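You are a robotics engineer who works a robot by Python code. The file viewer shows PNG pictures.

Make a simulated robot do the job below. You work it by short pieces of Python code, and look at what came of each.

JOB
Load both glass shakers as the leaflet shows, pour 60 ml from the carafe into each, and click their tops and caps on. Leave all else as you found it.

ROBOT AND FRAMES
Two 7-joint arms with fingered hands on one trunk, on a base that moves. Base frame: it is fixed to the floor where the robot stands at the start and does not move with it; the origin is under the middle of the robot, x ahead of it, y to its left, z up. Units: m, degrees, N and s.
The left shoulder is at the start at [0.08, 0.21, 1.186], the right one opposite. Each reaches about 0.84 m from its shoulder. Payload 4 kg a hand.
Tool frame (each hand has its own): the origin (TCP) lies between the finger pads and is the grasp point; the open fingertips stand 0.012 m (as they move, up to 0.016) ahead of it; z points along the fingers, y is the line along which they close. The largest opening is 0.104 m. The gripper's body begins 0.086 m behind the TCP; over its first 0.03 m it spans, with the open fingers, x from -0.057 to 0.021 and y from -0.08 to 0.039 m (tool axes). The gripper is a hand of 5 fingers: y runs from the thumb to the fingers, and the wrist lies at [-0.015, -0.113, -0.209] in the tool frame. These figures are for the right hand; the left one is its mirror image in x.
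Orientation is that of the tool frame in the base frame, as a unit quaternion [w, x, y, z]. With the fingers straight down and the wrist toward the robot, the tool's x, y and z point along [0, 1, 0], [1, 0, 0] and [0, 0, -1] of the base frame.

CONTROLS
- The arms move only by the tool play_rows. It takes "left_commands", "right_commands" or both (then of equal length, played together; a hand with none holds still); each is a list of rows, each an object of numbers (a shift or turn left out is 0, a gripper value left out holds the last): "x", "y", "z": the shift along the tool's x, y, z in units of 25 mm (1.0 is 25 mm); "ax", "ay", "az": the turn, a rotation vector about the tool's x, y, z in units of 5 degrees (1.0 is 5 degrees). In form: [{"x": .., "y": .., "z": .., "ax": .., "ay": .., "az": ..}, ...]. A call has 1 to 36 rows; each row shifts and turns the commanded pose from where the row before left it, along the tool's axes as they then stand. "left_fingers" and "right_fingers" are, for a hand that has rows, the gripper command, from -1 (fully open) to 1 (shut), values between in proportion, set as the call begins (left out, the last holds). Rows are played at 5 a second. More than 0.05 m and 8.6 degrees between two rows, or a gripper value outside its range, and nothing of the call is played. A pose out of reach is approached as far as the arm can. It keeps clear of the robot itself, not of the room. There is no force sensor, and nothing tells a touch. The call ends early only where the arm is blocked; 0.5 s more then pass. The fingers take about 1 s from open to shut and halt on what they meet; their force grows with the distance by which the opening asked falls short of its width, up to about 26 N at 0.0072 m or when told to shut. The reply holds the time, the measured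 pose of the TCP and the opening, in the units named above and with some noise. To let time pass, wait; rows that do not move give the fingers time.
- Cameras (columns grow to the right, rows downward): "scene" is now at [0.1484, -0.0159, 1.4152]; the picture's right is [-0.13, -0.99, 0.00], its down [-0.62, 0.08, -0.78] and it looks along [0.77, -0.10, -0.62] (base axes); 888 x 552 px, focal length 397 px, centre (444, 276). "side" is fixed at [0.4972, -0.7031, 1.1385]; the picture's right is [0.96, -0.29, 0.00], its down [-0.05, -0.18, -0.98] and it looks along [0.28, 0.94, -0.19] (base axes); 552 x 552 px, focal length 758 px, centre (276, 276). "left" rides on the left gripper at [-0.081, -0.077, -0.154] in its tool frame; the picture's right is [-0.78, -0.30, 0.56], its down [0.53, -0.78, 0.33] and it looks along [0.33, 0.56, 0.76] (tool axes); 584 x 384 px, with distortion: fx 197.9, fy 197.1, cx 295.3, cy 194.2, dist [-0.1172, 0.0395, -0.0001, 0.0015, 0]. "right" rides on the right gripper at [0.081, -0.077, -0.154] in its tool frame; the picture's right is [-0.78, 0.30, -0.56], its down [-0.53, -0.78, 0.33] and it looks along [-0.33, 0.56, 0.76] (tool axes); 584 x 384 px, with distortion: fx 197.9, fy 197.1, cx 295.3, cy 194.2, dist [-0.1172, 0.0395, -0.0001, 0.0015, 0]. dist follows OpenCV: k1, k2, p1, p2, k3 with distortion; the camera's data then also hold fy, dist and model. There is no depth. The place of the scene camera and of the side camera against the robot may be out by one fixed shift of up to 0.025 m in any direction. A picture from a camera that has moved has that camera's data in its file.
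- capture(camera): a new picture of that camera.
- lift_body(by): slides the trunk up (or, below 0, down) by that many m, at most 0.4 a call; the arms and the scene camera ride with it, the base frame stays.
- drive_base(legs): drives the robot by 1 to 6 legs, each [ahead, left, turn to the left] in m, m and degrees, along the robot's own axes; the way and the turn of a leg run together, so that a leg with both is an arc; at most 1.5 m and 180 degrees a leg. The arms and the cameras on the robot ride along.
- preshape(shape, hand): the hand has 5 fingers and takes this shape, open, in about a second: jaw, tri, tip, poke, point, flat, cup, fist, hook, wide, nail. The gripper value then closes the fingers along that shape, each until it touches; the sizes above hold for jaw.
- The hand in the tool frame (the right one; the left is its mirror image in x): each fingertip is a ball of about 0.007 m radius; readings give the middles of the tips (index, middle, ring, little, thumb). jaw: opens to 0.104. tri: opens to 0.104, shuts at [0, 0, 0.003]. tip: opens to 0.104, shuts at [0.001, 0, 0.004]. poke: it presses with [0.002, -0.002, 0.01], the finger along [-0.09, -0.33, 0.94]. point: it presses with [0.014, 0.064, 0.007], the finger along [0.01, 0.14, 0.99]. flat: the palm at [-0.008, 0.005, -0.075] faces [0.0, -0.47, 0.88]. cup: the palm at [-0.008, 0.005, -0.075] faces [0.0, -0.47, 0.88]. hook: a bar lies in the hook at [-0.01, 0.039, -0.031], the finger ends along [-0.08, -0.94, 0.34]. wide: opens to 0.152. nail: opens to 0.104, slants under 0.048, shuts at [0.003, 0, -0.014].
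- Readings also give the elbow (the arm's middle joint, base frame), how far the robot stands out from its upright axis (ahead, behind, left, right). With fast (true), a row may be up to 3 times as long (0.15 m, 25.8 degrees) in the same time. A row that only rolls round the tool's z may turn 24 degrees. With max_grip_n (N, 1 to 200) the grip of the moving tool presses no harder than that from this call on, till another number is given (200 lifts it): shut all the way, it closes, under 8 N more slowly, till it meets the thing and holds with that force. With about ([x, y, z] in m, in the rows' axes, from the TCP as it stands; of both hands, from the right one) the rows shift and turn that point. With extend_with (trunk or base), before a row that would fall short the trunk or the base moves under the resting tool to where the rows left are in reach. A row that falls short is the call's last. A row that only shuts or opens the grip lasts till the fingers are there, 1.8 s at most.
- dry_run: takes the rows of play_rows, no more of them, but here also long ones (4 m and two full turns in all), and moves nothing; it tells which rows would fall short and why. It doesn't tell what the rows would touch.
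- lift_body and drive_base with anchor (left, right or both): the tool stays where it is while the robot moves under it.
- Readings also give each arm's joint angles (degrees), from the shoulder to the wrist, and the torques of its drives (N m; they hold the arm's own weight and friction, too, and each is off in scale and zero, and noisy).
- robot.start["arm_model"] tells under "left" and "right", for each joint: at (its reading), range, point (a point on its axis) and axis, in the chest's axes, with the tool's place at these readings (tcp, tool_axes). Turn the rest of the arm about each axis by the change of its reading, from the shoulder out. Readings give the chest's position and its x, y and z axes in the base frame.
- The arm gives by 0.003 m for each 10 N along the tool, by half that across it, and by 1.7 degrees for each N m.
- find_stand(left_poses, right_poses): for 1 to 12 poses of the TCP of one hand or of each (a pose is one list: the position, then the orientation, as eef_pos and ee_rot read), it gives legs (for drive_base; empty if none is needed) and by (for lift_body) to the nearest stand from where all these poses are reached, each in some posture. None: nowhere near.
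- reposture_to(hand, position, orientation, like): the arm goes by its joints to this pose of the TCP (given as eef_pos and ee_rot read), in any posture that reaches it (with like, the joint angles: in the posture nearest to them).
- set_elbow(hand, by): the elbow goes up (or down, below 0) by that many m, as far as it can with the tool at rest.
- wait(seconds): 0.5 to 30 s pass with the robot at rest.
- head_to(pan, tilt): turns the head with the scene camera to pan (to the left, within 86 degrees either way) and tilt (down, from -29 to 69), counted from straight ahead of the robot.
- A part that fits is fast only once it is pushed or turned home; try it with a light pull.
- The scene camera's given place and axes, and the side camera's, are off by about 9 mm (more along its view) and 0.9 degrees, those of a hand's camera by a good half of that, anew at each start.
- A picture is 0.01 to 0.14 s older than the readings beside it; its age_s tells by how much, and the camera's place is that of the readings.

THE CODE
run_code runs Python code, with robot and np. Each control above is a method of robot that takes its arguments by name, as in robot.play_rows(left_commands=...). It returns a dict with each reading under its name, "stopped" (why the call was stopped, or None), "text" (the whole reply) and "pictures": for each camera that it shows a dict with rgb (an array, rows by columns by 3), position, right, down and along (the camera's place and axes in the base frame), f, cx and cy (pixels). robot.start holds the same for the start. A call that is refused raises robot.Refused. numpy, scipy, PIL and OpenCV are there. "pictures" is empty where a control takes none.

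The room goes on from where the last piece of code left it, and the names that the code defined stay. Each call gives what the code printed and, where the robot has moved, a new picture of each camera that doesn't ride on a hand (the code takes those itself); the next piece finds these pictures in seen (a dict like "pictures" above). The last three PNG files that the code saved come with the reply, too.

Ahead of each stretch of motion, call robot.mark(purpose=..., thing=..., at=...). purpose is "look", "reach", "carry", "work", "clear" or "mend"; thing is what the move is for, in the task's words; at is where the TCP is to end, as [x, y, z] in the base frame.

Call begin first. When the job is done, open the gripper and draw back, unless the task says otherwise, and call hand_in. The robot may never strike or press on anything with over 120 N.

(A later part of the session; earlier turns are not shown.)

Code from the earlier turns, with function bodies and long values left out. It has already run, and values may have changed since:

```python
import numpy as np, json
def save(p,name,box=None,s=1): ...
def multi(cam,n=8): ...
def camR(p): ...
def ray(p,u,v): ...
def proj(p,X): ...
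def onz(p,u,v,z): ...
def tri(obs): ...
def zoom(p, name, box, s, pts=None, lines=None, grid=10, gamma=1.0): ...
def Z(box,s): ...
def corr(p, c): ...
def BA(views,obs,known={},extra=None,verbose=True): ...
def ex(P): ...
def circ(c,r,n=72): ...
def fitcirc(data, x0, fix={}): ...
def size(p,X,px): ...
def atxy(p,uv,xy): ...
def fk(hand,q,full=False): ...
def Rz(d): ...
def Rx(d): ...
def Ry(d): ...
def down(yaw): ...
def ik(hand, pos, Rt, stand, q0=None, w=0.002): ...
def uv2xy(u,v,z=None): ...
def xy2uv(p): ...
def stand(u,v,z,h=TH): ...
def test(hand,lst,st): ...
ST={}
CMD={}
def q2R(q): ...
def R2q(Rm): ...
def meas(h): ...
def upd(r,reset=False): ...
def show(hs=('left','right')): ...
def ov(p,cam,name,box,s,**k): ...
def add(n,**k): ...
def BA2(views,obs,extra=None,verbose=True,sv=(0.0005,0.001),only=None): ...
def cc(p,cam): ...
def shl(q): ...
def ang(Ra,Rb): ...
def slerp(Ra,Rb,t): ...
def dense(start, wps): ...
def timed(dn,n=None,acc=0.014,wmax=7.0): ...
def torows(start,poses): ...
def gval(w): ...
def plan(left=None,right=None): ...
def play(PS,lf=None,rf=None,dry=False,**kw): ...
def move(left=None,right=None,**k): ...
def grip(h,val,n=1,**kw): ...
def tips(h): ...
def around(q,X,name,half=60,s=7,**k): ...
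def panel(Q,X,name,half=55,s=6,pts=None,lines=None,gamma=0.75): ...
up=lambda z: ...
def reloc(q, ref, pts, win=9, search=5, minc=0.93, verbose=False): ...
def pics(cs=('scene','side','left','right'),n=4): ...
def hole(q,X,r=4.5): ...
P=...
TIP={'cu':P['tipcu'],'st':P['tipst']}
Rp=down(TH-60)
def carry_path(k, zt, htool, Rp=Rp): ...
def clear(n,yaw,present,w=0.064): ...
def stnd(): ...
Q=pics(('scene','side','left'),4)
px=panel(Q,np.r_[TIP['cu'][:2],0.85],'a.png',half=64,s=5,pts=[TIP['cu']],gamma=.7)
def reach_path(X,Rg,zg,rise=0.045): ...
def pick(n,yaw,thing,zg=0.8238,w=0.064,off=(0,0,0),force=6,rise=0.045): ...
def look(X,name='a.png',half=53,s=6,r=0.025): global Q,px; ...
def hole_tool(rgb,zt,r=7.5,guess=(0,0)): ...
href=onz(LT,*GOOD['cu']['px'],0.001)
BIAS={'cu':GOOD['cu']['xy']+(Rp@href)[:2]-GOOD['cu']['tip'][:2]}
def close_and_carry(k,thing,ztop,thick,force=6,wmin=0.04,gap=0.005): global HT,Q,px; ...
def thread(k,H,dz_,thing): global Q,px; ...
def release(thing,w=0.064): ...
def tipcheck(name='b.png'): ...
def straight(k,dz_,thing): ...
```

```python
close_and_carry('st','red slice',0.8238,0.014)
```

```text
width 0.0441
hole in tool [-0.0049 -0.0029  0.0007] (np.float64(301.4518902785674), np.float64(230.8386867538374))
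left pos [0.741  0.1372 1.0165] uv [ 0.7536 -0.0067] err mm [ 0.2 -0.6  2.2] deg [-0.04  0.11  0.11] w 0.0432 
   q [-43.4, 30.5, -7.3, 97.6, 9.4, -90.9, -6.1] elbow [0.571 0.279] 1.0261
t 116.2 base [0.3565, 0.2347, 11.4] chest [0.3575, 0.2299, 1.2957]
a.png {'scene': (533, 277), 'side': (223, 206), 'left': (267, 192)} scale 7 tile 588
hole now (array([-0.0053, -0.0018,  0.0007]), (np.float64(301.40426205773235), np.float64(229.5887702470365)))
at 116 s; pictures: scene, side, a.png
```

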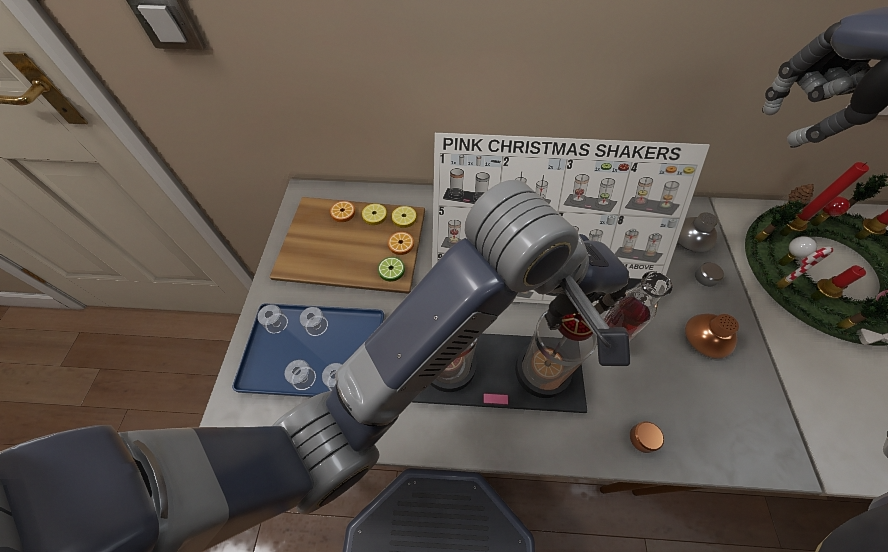

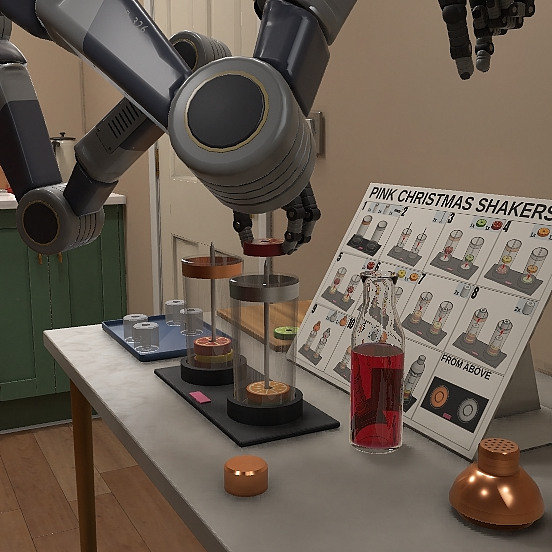

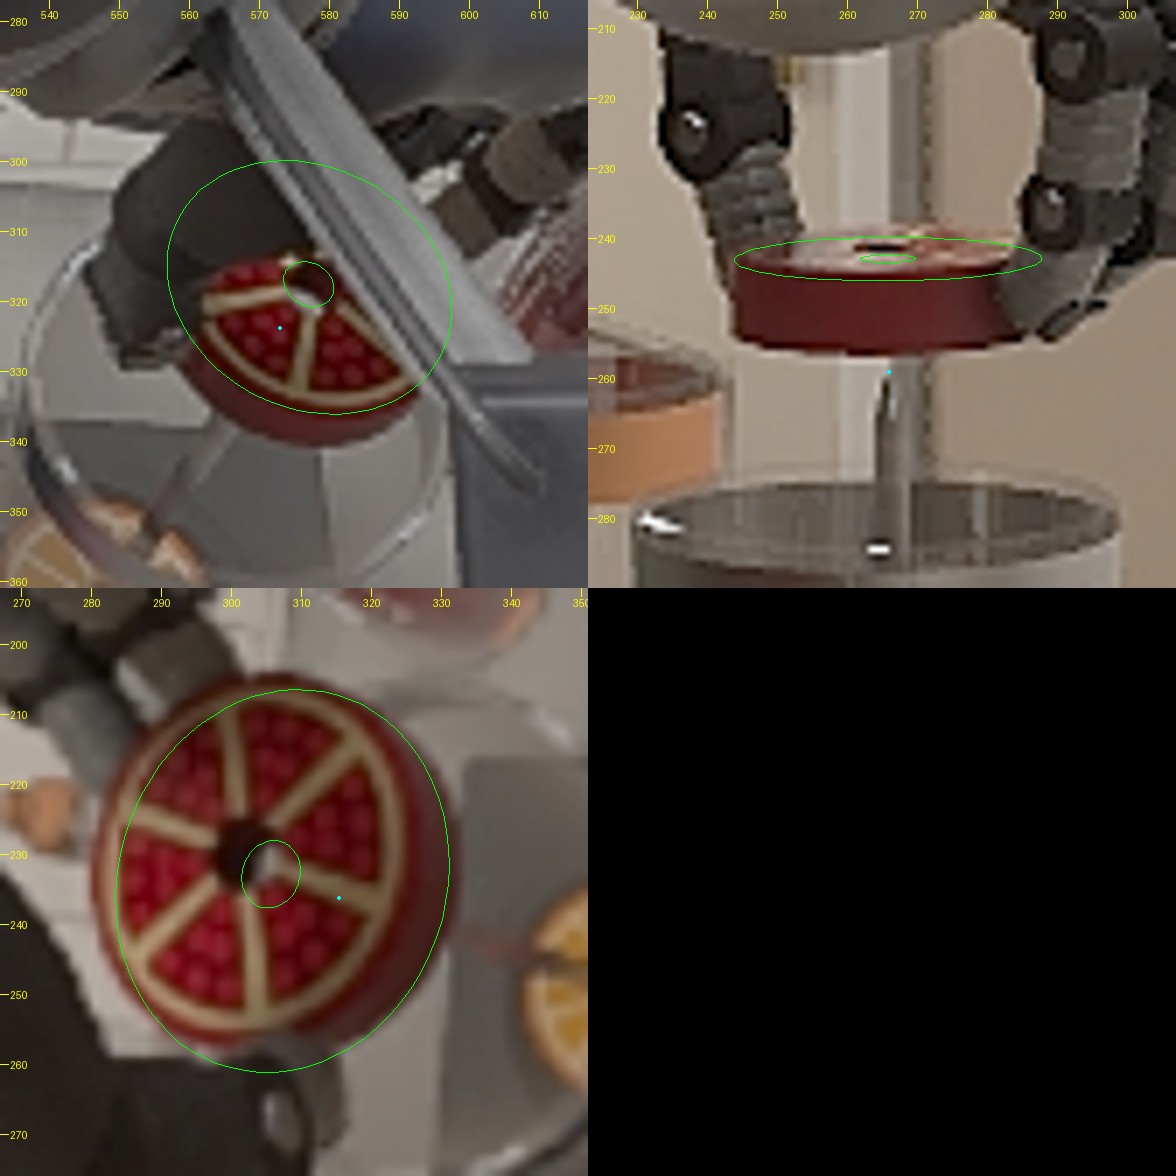

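```python
straight('st',0.0225,'red slice');release('red slice')
pick('orangeB',-22,'orange slice',zg=0.8236,off=(-0.001,0,0));look(P['orangeB'],half=45,s=5);tipcheck()
```

```text
left pos [0.9775 0.6034 0.8241] uv [1.0747 0.4058] err mm [0.4 2.  0.5] deg [-0.09 -0.07 -0.12] w 0.0651 
   q [5.6, 49.7, 16.5, 27.7, 15.5, -48.6, -49.6] elbow [0.689 0.385] 1.0867
t 123.5 base [0.3565, 0.2347, 11.4] chest [0.3583, 0.2311, 1.2944]
a.png {'scene': (297, 164), 'side': (279, 261), 'left': (253, 186)} scale 5 tile 450
at 123 s; pictures: scene, side, a.png, b.png
```

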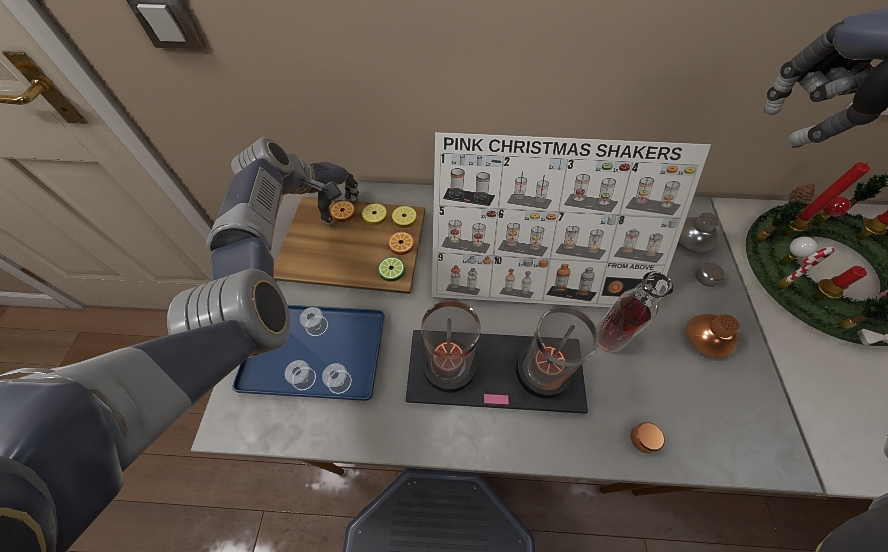

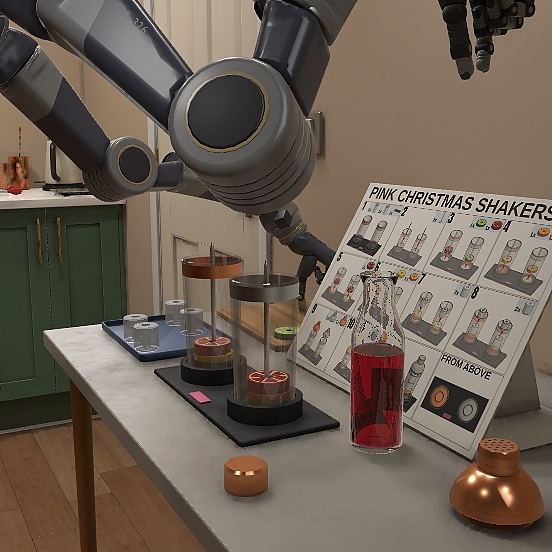

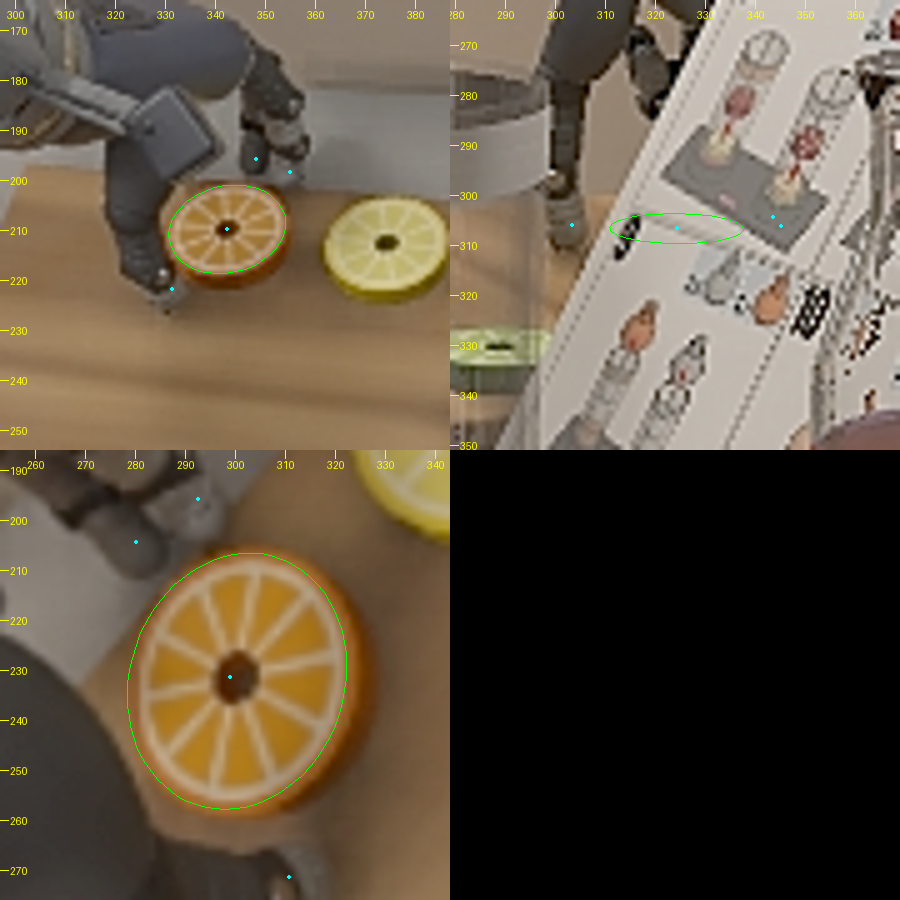

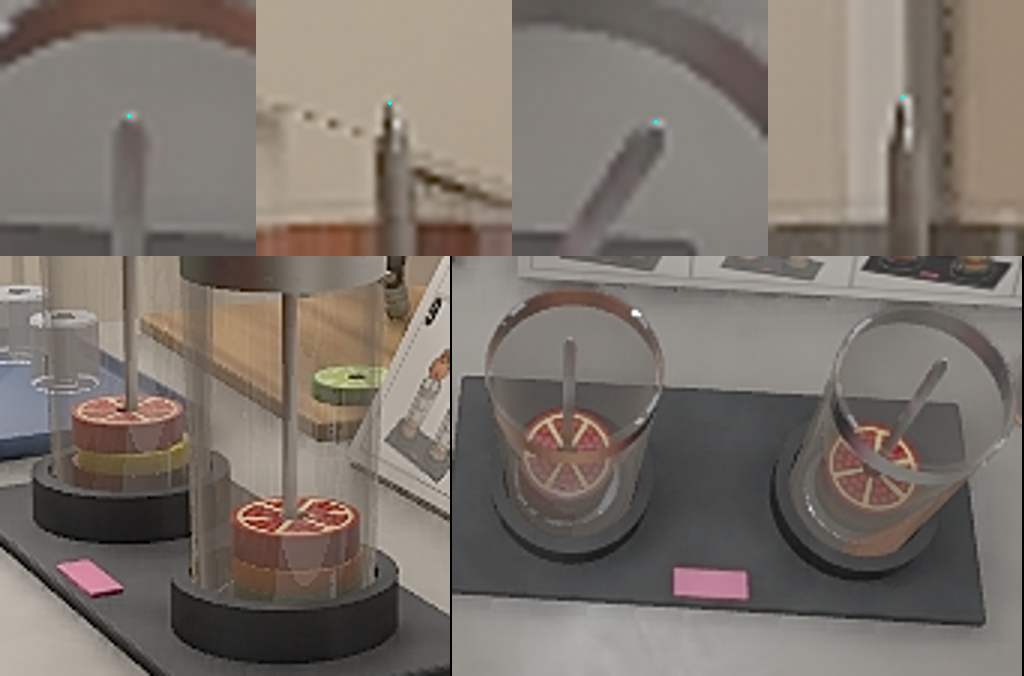

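```python
close_and_carry('cu','orange slice',0.82,0.010)
```

```text
width 0.0442
hole in tool [-0.0017 -0.0024  0.0036] (np.float64(300.2371856433629), np.float64(232.53097582811102))
left pos [0.71   0.2977 1.0123] uv [0.7538 0.1568] err mm [ 1.5  0.8 -0.8] deg [0.   0.   0.11] w 0.0435 
   q [-25.9, 14.7, 1.6, 119.3, 20.9, -101.6, -25.9] elbow [0.522 0.346] 1.0004
t 128.8 base [0.3565, 0.2347, 11.4] chest [0.357, 0.2302, 1.2947]
a.png {'scene': (406, 270), 'side': (169, 191), 'left': (263, 191)} scale 7 tile 588
hole now (array([-0.0011, -0.0011,  0.0036]), (np.float64(299.2720588235294), np.float64(231.65808823529412)))
at 129 s; pictures: scene, side, a.png
```

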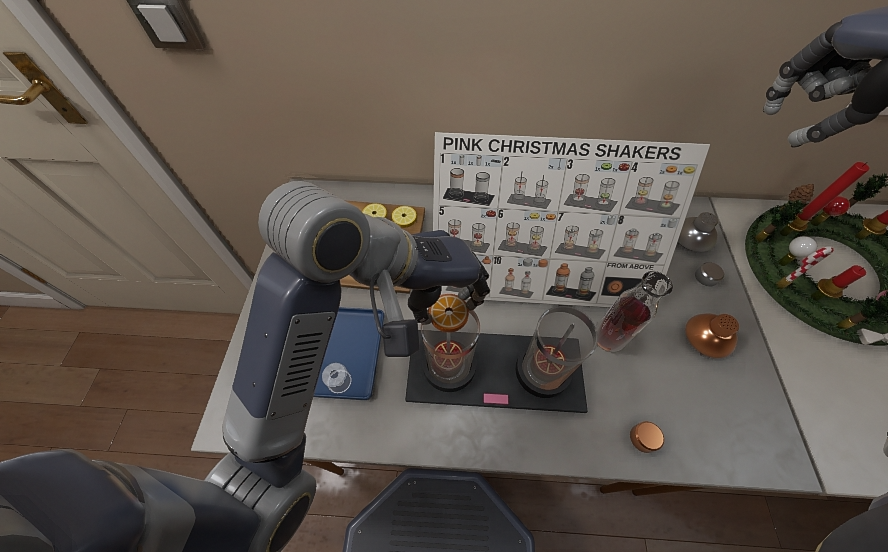

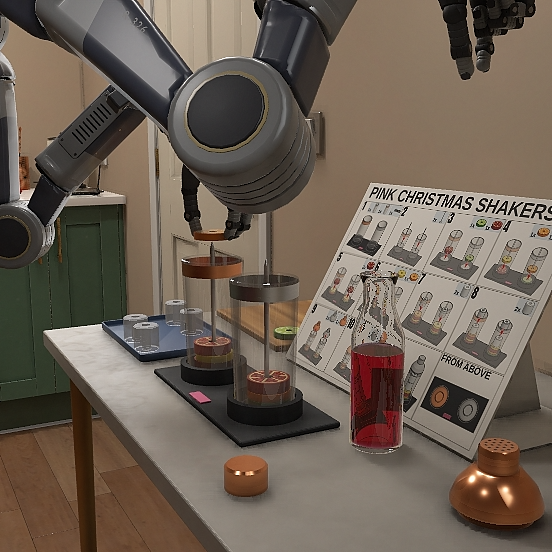

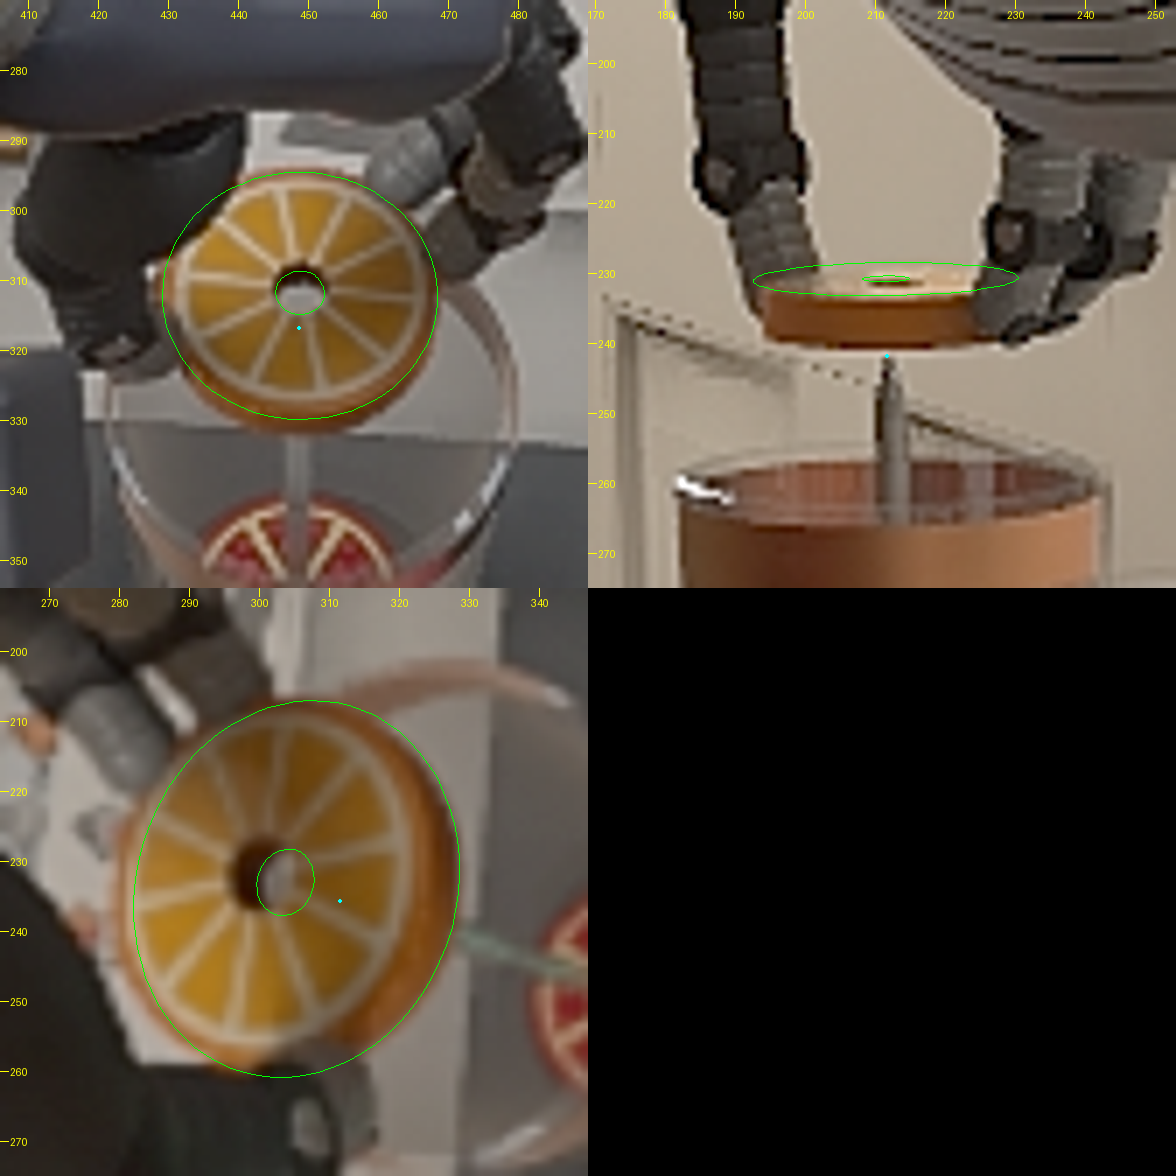

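```python
def straight(k,dz_,thing,c=(0,0)):
    p0,Rm=CMD['left'];t=p0-up(dz_)+[c[0],c[1],0];robot.mark(purpose='carry',thing=thing,at=t.tolist())
    move(left=[(t,Rm,0.01)])
def midpt(X):
    c=xy2uv(TIP['cu']);d=xy2uv(X)-c;dist=np.linalg.norm(d);m=c+d/dist*min(0.125,dist*0.7);m[1]=max(m[1],0.25)
    return uv2xy(*m,0)
def reach_path(X,Rg,zg,rise=0.045):
    p0,R0_=CMD['left'];zt=p0[2]+rise
    return [(p0+up(rise),R0_,0.02,0.015),(midpt(X)+up(zt),slerp(R0_,Rg,0.4),0.045,0.05),(np.r_[X[:2],zg+0.06],Rg,0.045,0.035),(np.r_[X[:2],zg],Rg,0.013)]
def carry_path(k,zt,htool,Rp=Rp):
    p0,R0_=CMD['left'];t=np.r_[TIP[k][:2],0]-np.r_[(Rp@np.r_[htool[:2],0])[:2],0]
    return [(p0+up(0.06),R0_,0.025,0.035),(midpt(p0)+up(zt+0.024),slerp(R0_,Rp,0.7),0.045,0.05),(t+up(zt+0.026),Rp,0.04,0.02),(t+up(zt),Rp,0.012)]
straight('cu',0.0195,'orange slice',c=(-0.001,0));release('orange slice')
pick('lemonM',-28,'lemon slice',zg=0.8236,off=(-0.0015,0,0));look(P['lemonM'],half=45,s=5);tipcheck()
```

```text
left pos [0.9881 0.5333 0.8237] uv [1.0717 0.335 ] err mm [2.2 1.8 0.1] deg [-0.09 -0.07  0.07] w 0.064 
   q [-1.0, 48.0, 14.6, 30.3, 16.3, -49.1, -47.6] elbow [0.682 0.362] 1.0796
t 135.2 base [0.3565, 0.2347, 11.4] chest [0.3578, 0.2305, 1.2952]
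a.png {'scene': (329, 167), 'side': (297, 269), 'left': (255, 186)} scale 5 tile 450
at 135 s; pictures: scene, side, a.png, b.png
```

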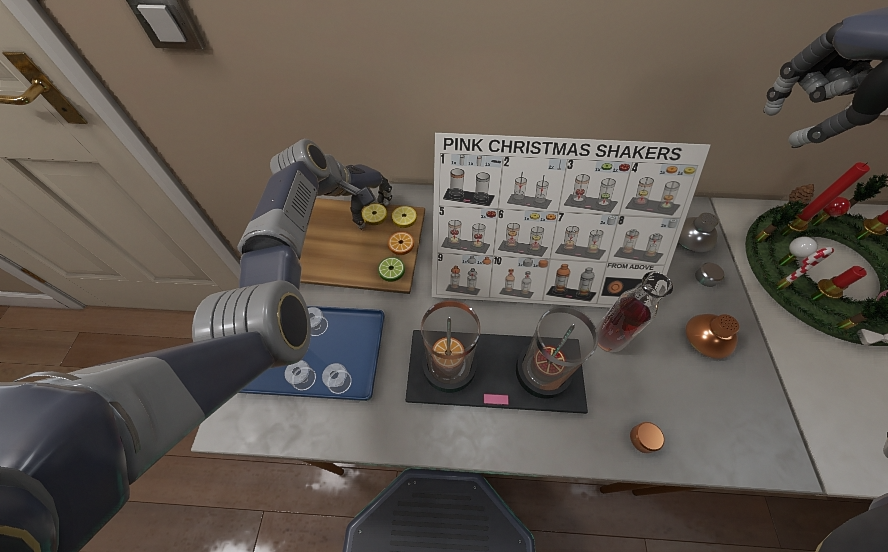

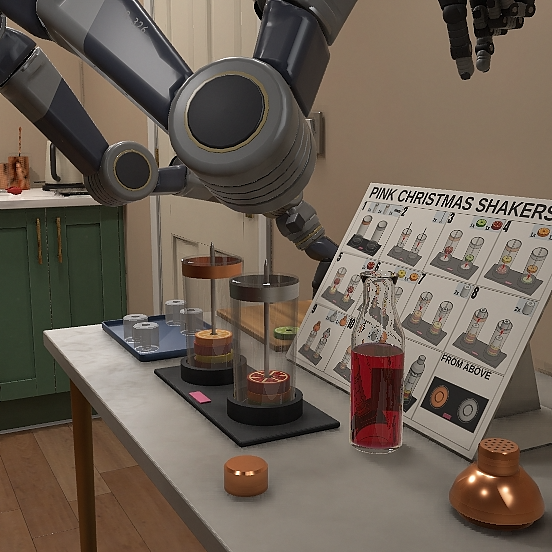

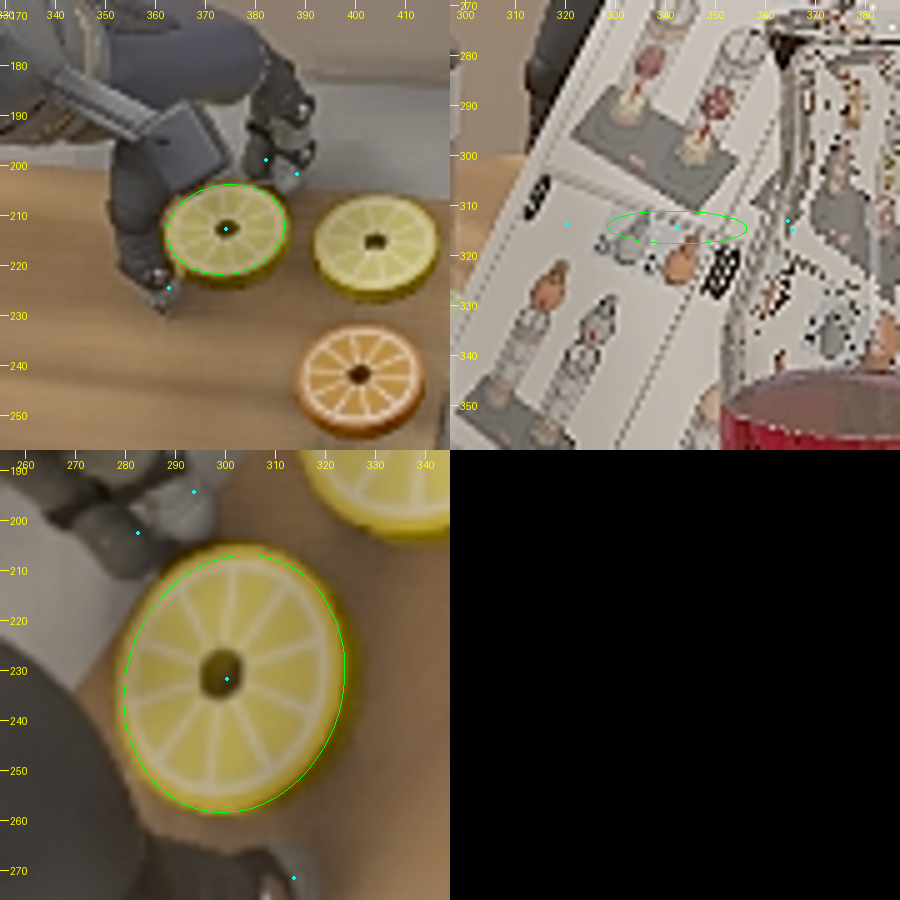

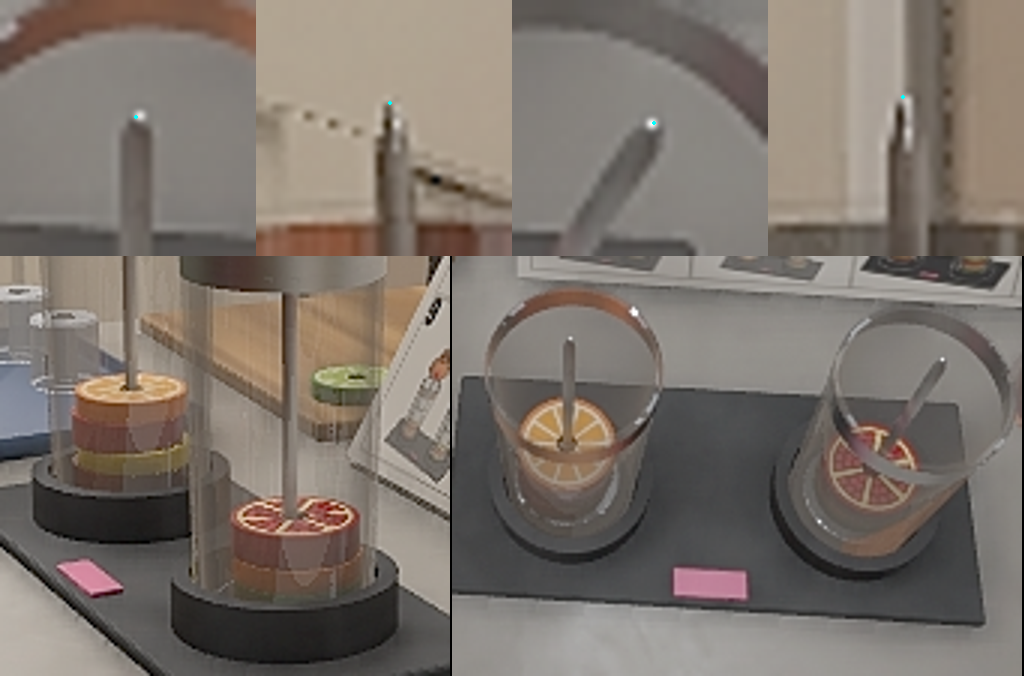

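```python
close_and_carry('st','lemon slice',0.82,0.010)
```

```text
width 0.0455
hole in tool [-0.0011 -0.0038  0.0036] (np.float64(300.24347238115047), np.float64(234.10137314053884))
left pos [0.7375 0.1352 1.013 ] uv [ 0.7497 -0.008 ] err mm [-1.1  0.6 -0.2] deg [-0.07 -0.15  0.11] w 0.0413 
   q [-43.4, 30.0, -8.1, 97.9, 9.1, -90.4, -5.5] elbow [0.568 0.282] 1.0262
t 140.7 base [0.3565, 0.2347, 11.4] chest [0.3563, 0.2306, 1.2963]
a.png {'scene': (533, 278), 'side': (223, 206), 'left': (261, 192)} scale 7 tile 588
hole now (array([-0.0003, -0.0023,  0.0036]), (np.float64(299.01606333901333), np.float64(233.13638252774197)))
at 141 s; pictures: scene, side, a.png
```

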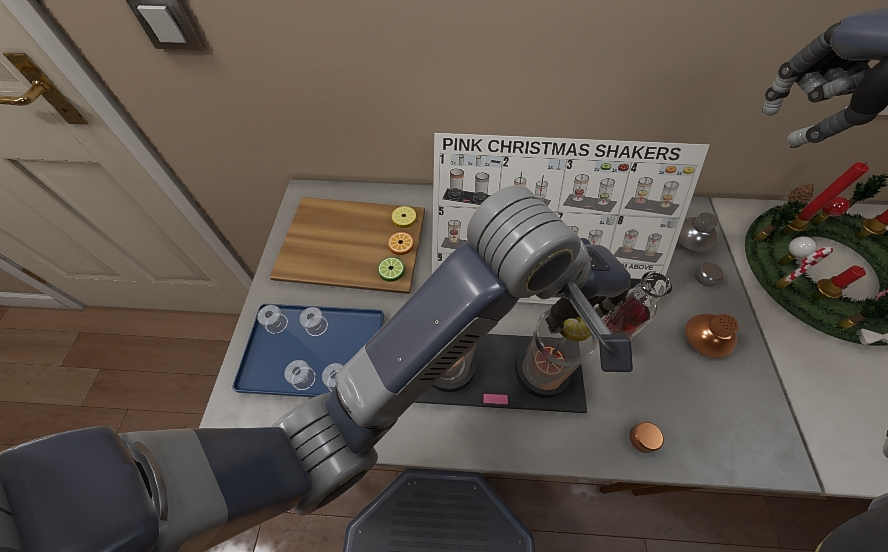

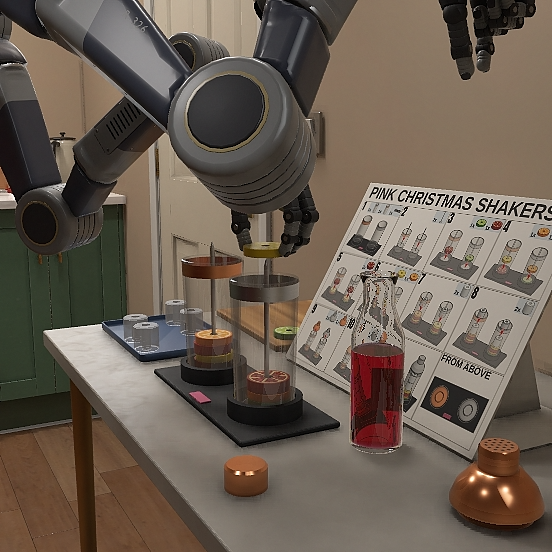

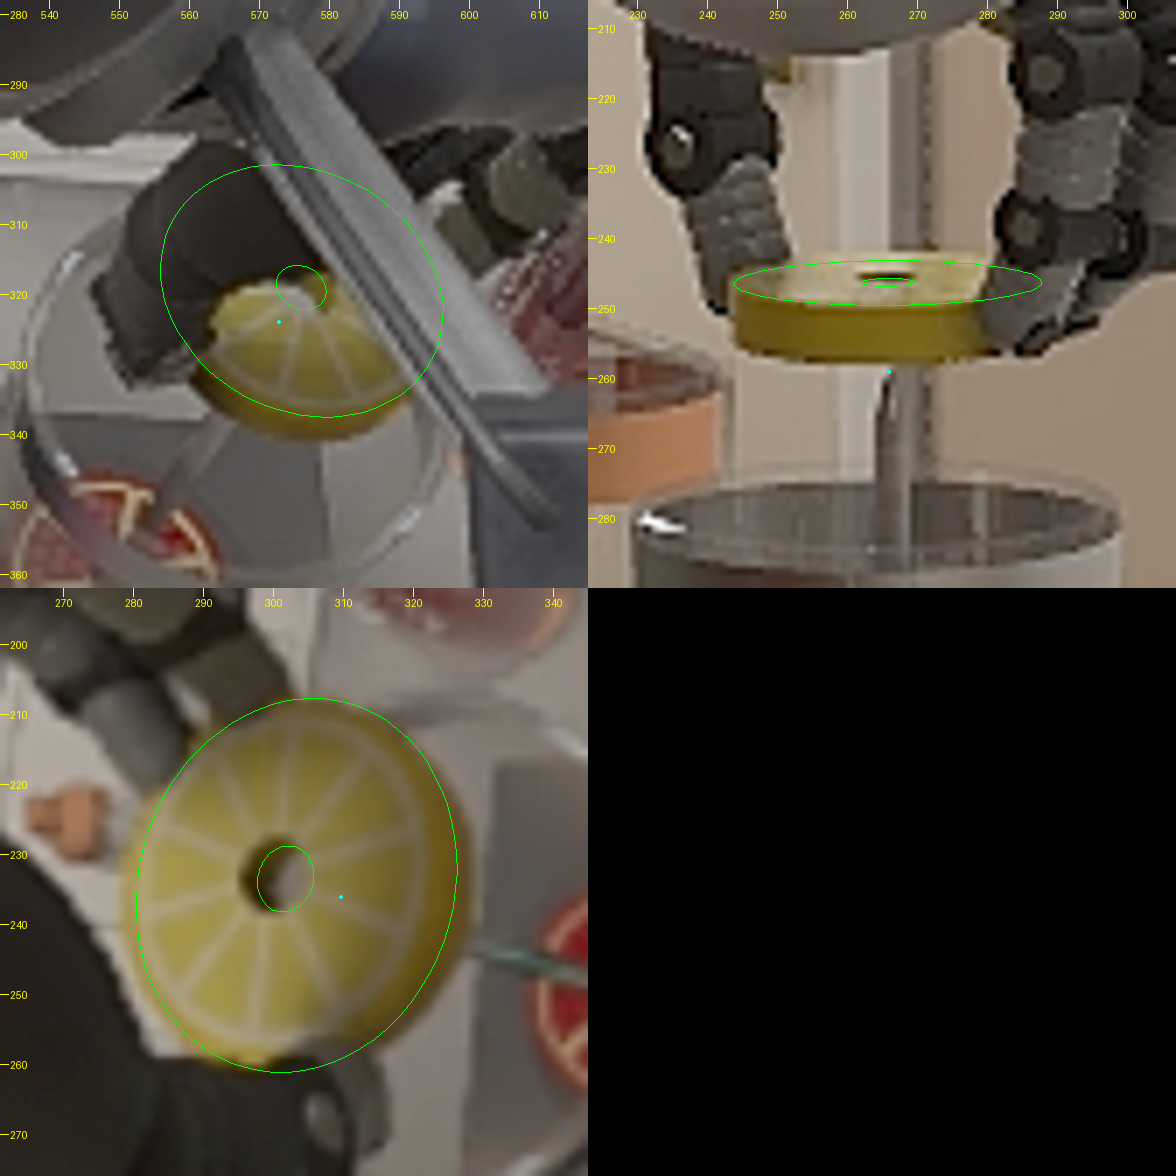

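```python
straight('st',0.0205,'lemon slice');release('lemon slice',w=0.060)
pick('ice1',-40,'ice cube',zg=0.832,w=0.060);look(P['ice1'],half=53,s=5,r=0.02);tipcheck()
```

```text
left pos [0.6299 0.4719 0.8333] uv [0.7084 0.343 ] err mm [0.7 1.8 1.3] deg [-0.02 -0.41 -0.17] w 0.0623 
   q [-7.0, -23.7, 17.8, 111.5, 37.6, -66.0, -57.1] elbow [0.33  0.379] 1.0266
t 147.1 base [0.3565, 0.2347, 11.4] chest [0.3555, 0.2305, 1.2952]
a.png {'scene': (281, 321), 'side': (92, 271), 'left': (239, 173)} scale 5 tile 530
at 147 s; pictures: scene, side, a.png, b.png
```

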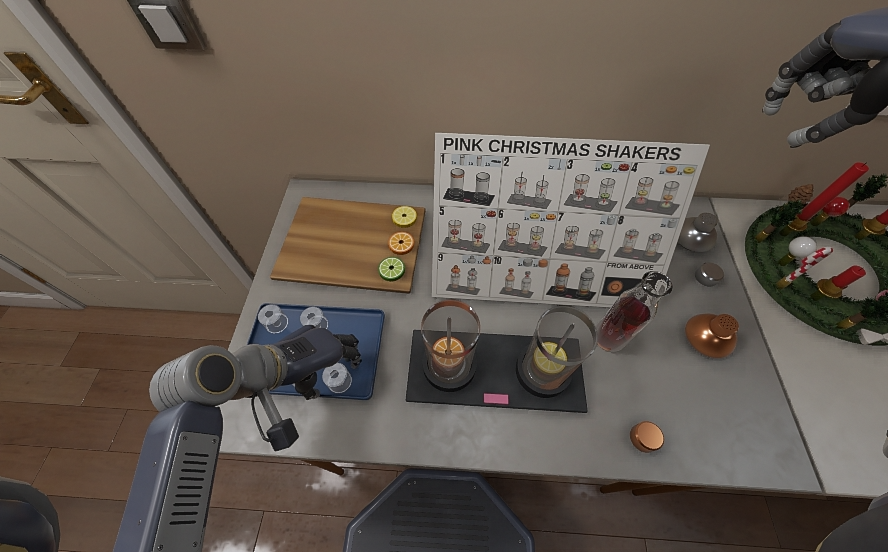

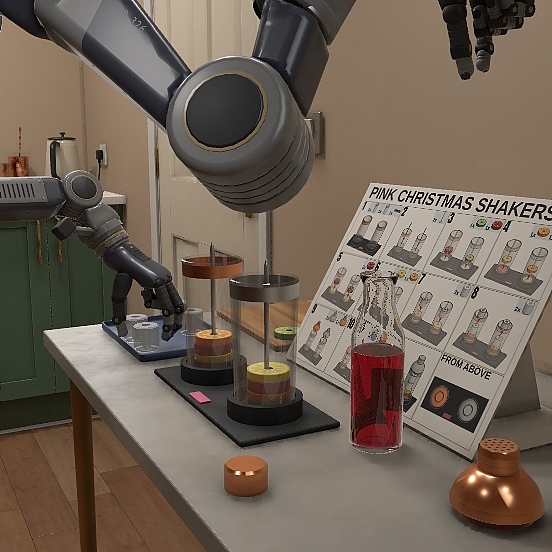

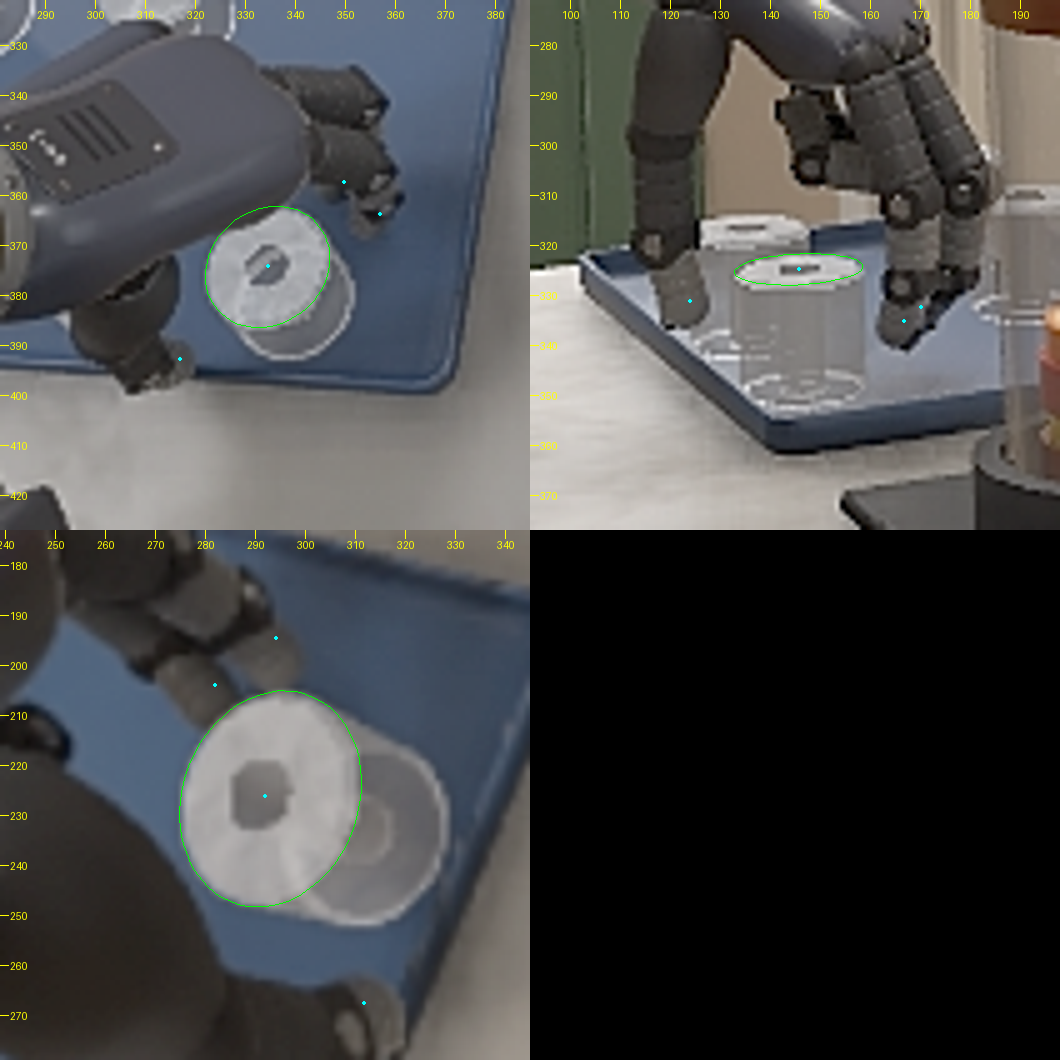

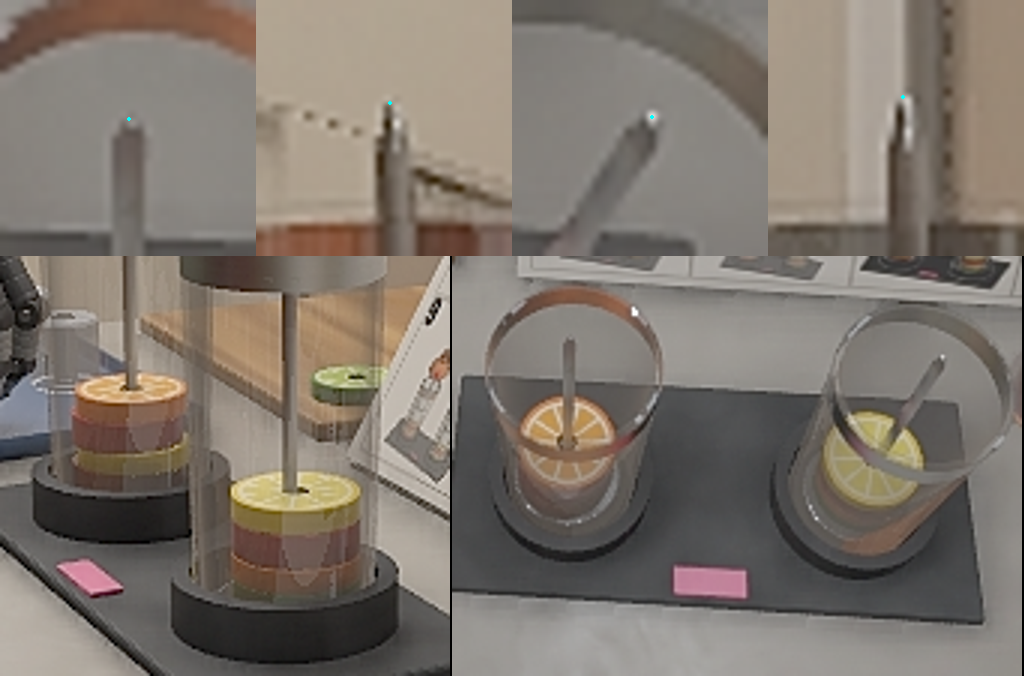

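```python
def ice_carry(k,force=7,gap=0.005):
    global Q,px,HT
    grip('left',1.0,max_grip_n=force);print('width',ST['left_grip_width'])
    if ST['left_grip_width']<0.03:raise RuntimeError('no grip')
    zt=CMD['left'][0][2]-0.8423;thick=0.039
    HT,uv=hole_tool(multi('left',3)['rgb'],zt,r=10,guess=(0,-0.002));print('hole in tool',HT,uv)
    if np.linalg.norm(HT[:2]-href[:2])>0.006:raise RuntimeError('odd hole')
    hl=HT-np.r_[(Rp.T@np.r_[BIAS[k],0])[:2],0]
    W=carry_path(k,TIP[k][2]+gap+thick+zt,hl)
    r=robot.dry_run(left_commands=torows(CMD['left'],plan(left=W)['left']))
    if 'every row is in reach' not in r['text']:print(r['text']);raise RuntimeError('reach')
    robot.mark(purpose='carry',thing='ice cube',at=np.r_[TIP[k][:2],0.993].tolist())
    move(left=W);show(['left'])
    Q=pics(('scene','side','left'),4);top=TIP[k]+up(gap+thick)
    px=panel(Q,TIP[k]+up(0.022),'a.png',half=42,s=7,pts=[TIP[k]],lines=[circ(top,0.02),circ(top,0.006),circ(top-up(thick),0.02)],gamma=.8)
ice_carry('cu')
```

```text
width 0.0271
Traceback (most recent call last):
  File "code54", line 17, in <module>
    ice_carry('cu')
    ~~~~~~~~~^^^^^^
  File "code54", line 5, in ice_carry
    if ST['left_grip_width']<0.03:raise RuntimeError('no grip')
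                                  ^^^^^^^^^^^^^^^^^^^^^^^^^^^^^
RuntimeError: no grip
at 149 s; pictures: scene, side
```

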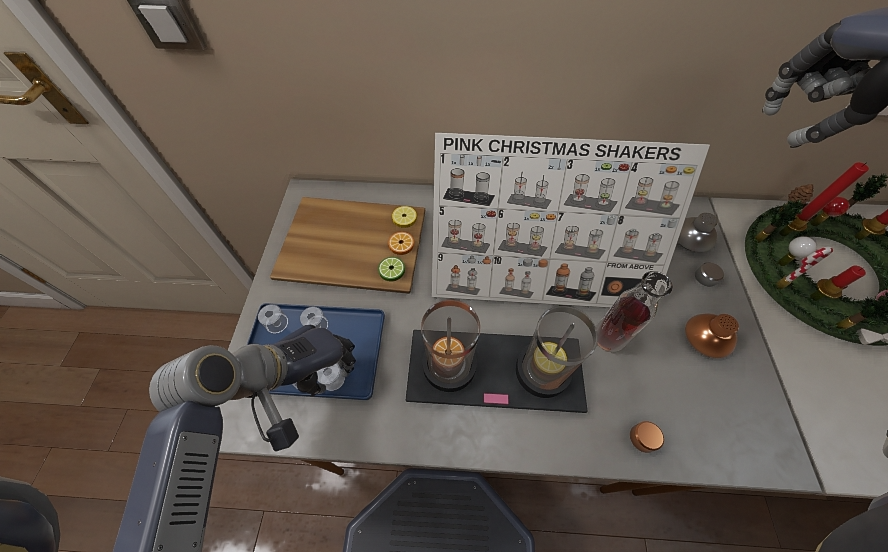

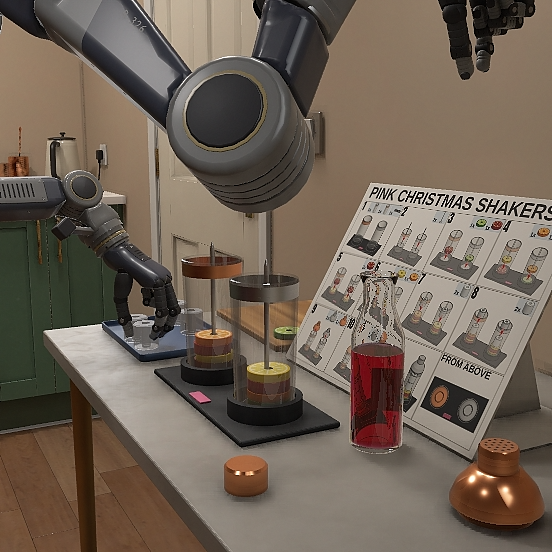

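```python
print(ST['left_fingertips']);look(P['ice1'],half=45,s=7,r=0.02)
```

```text
[[-0.0092, 0.0171, 0.0038], [0.0089, 0.0225, 0.005], [0.025, -0.0074, -0.0607], [0.0362, -0.0075, -0.0655], [-0.0014, -0.0257, 0.0029]]
a.png {'scene': (289, 329), 'side': (100, 279), 'left': (247, 181)} scale 7 tile 630
at 149 s; pictures: a.png
```

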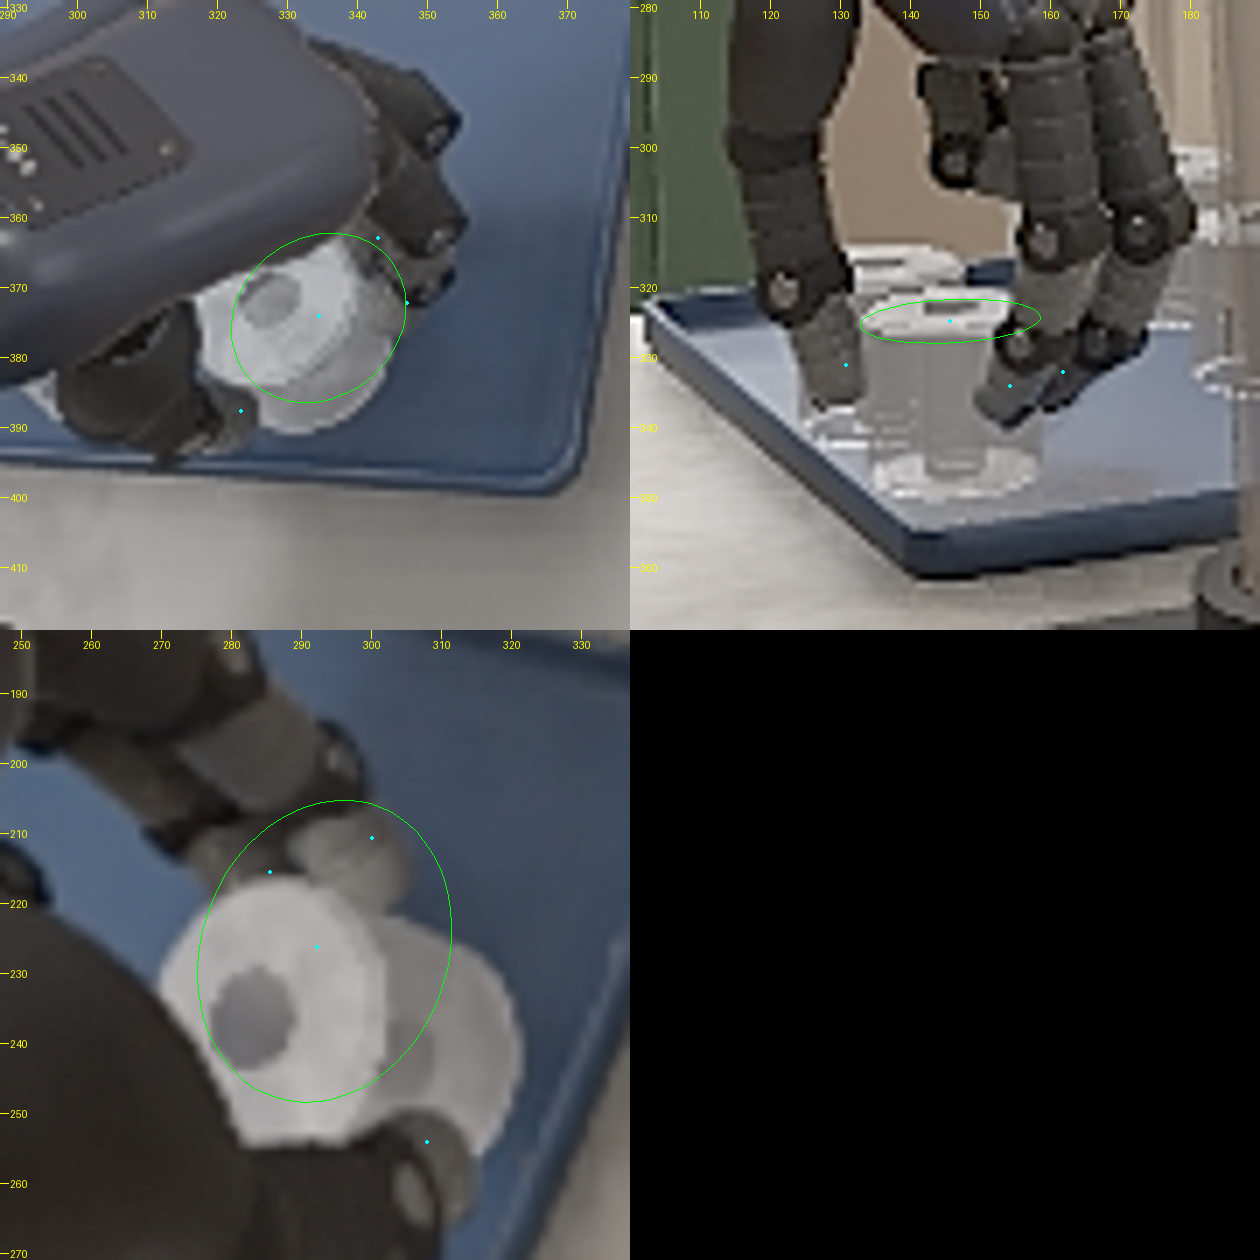

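```python
robot.mark(purpose='mend',thing='ice cube',at=CMD['left'][0].tolist())
grip('left',gval(0.062));print(ST['left_fingertips'],ST['left_grip_width'])
look(P['ice1'],half=45,s=7,r=0.02)
```

```text
[[-0.0085, 0.0387, 0.0039], [0.0084, 0.038, 0.0039], [0.025, -0.0065, -0.0557], [0.037, -0.008, -0.0625], [0.0, -0.0393, 0.0032]] 0.0618
a.png {'scene': (289, 329), 'side': (100, 279), 'left': (247, 181)} scale 7 tile 630
at 150 s; pictures: scene, side, a.png
```

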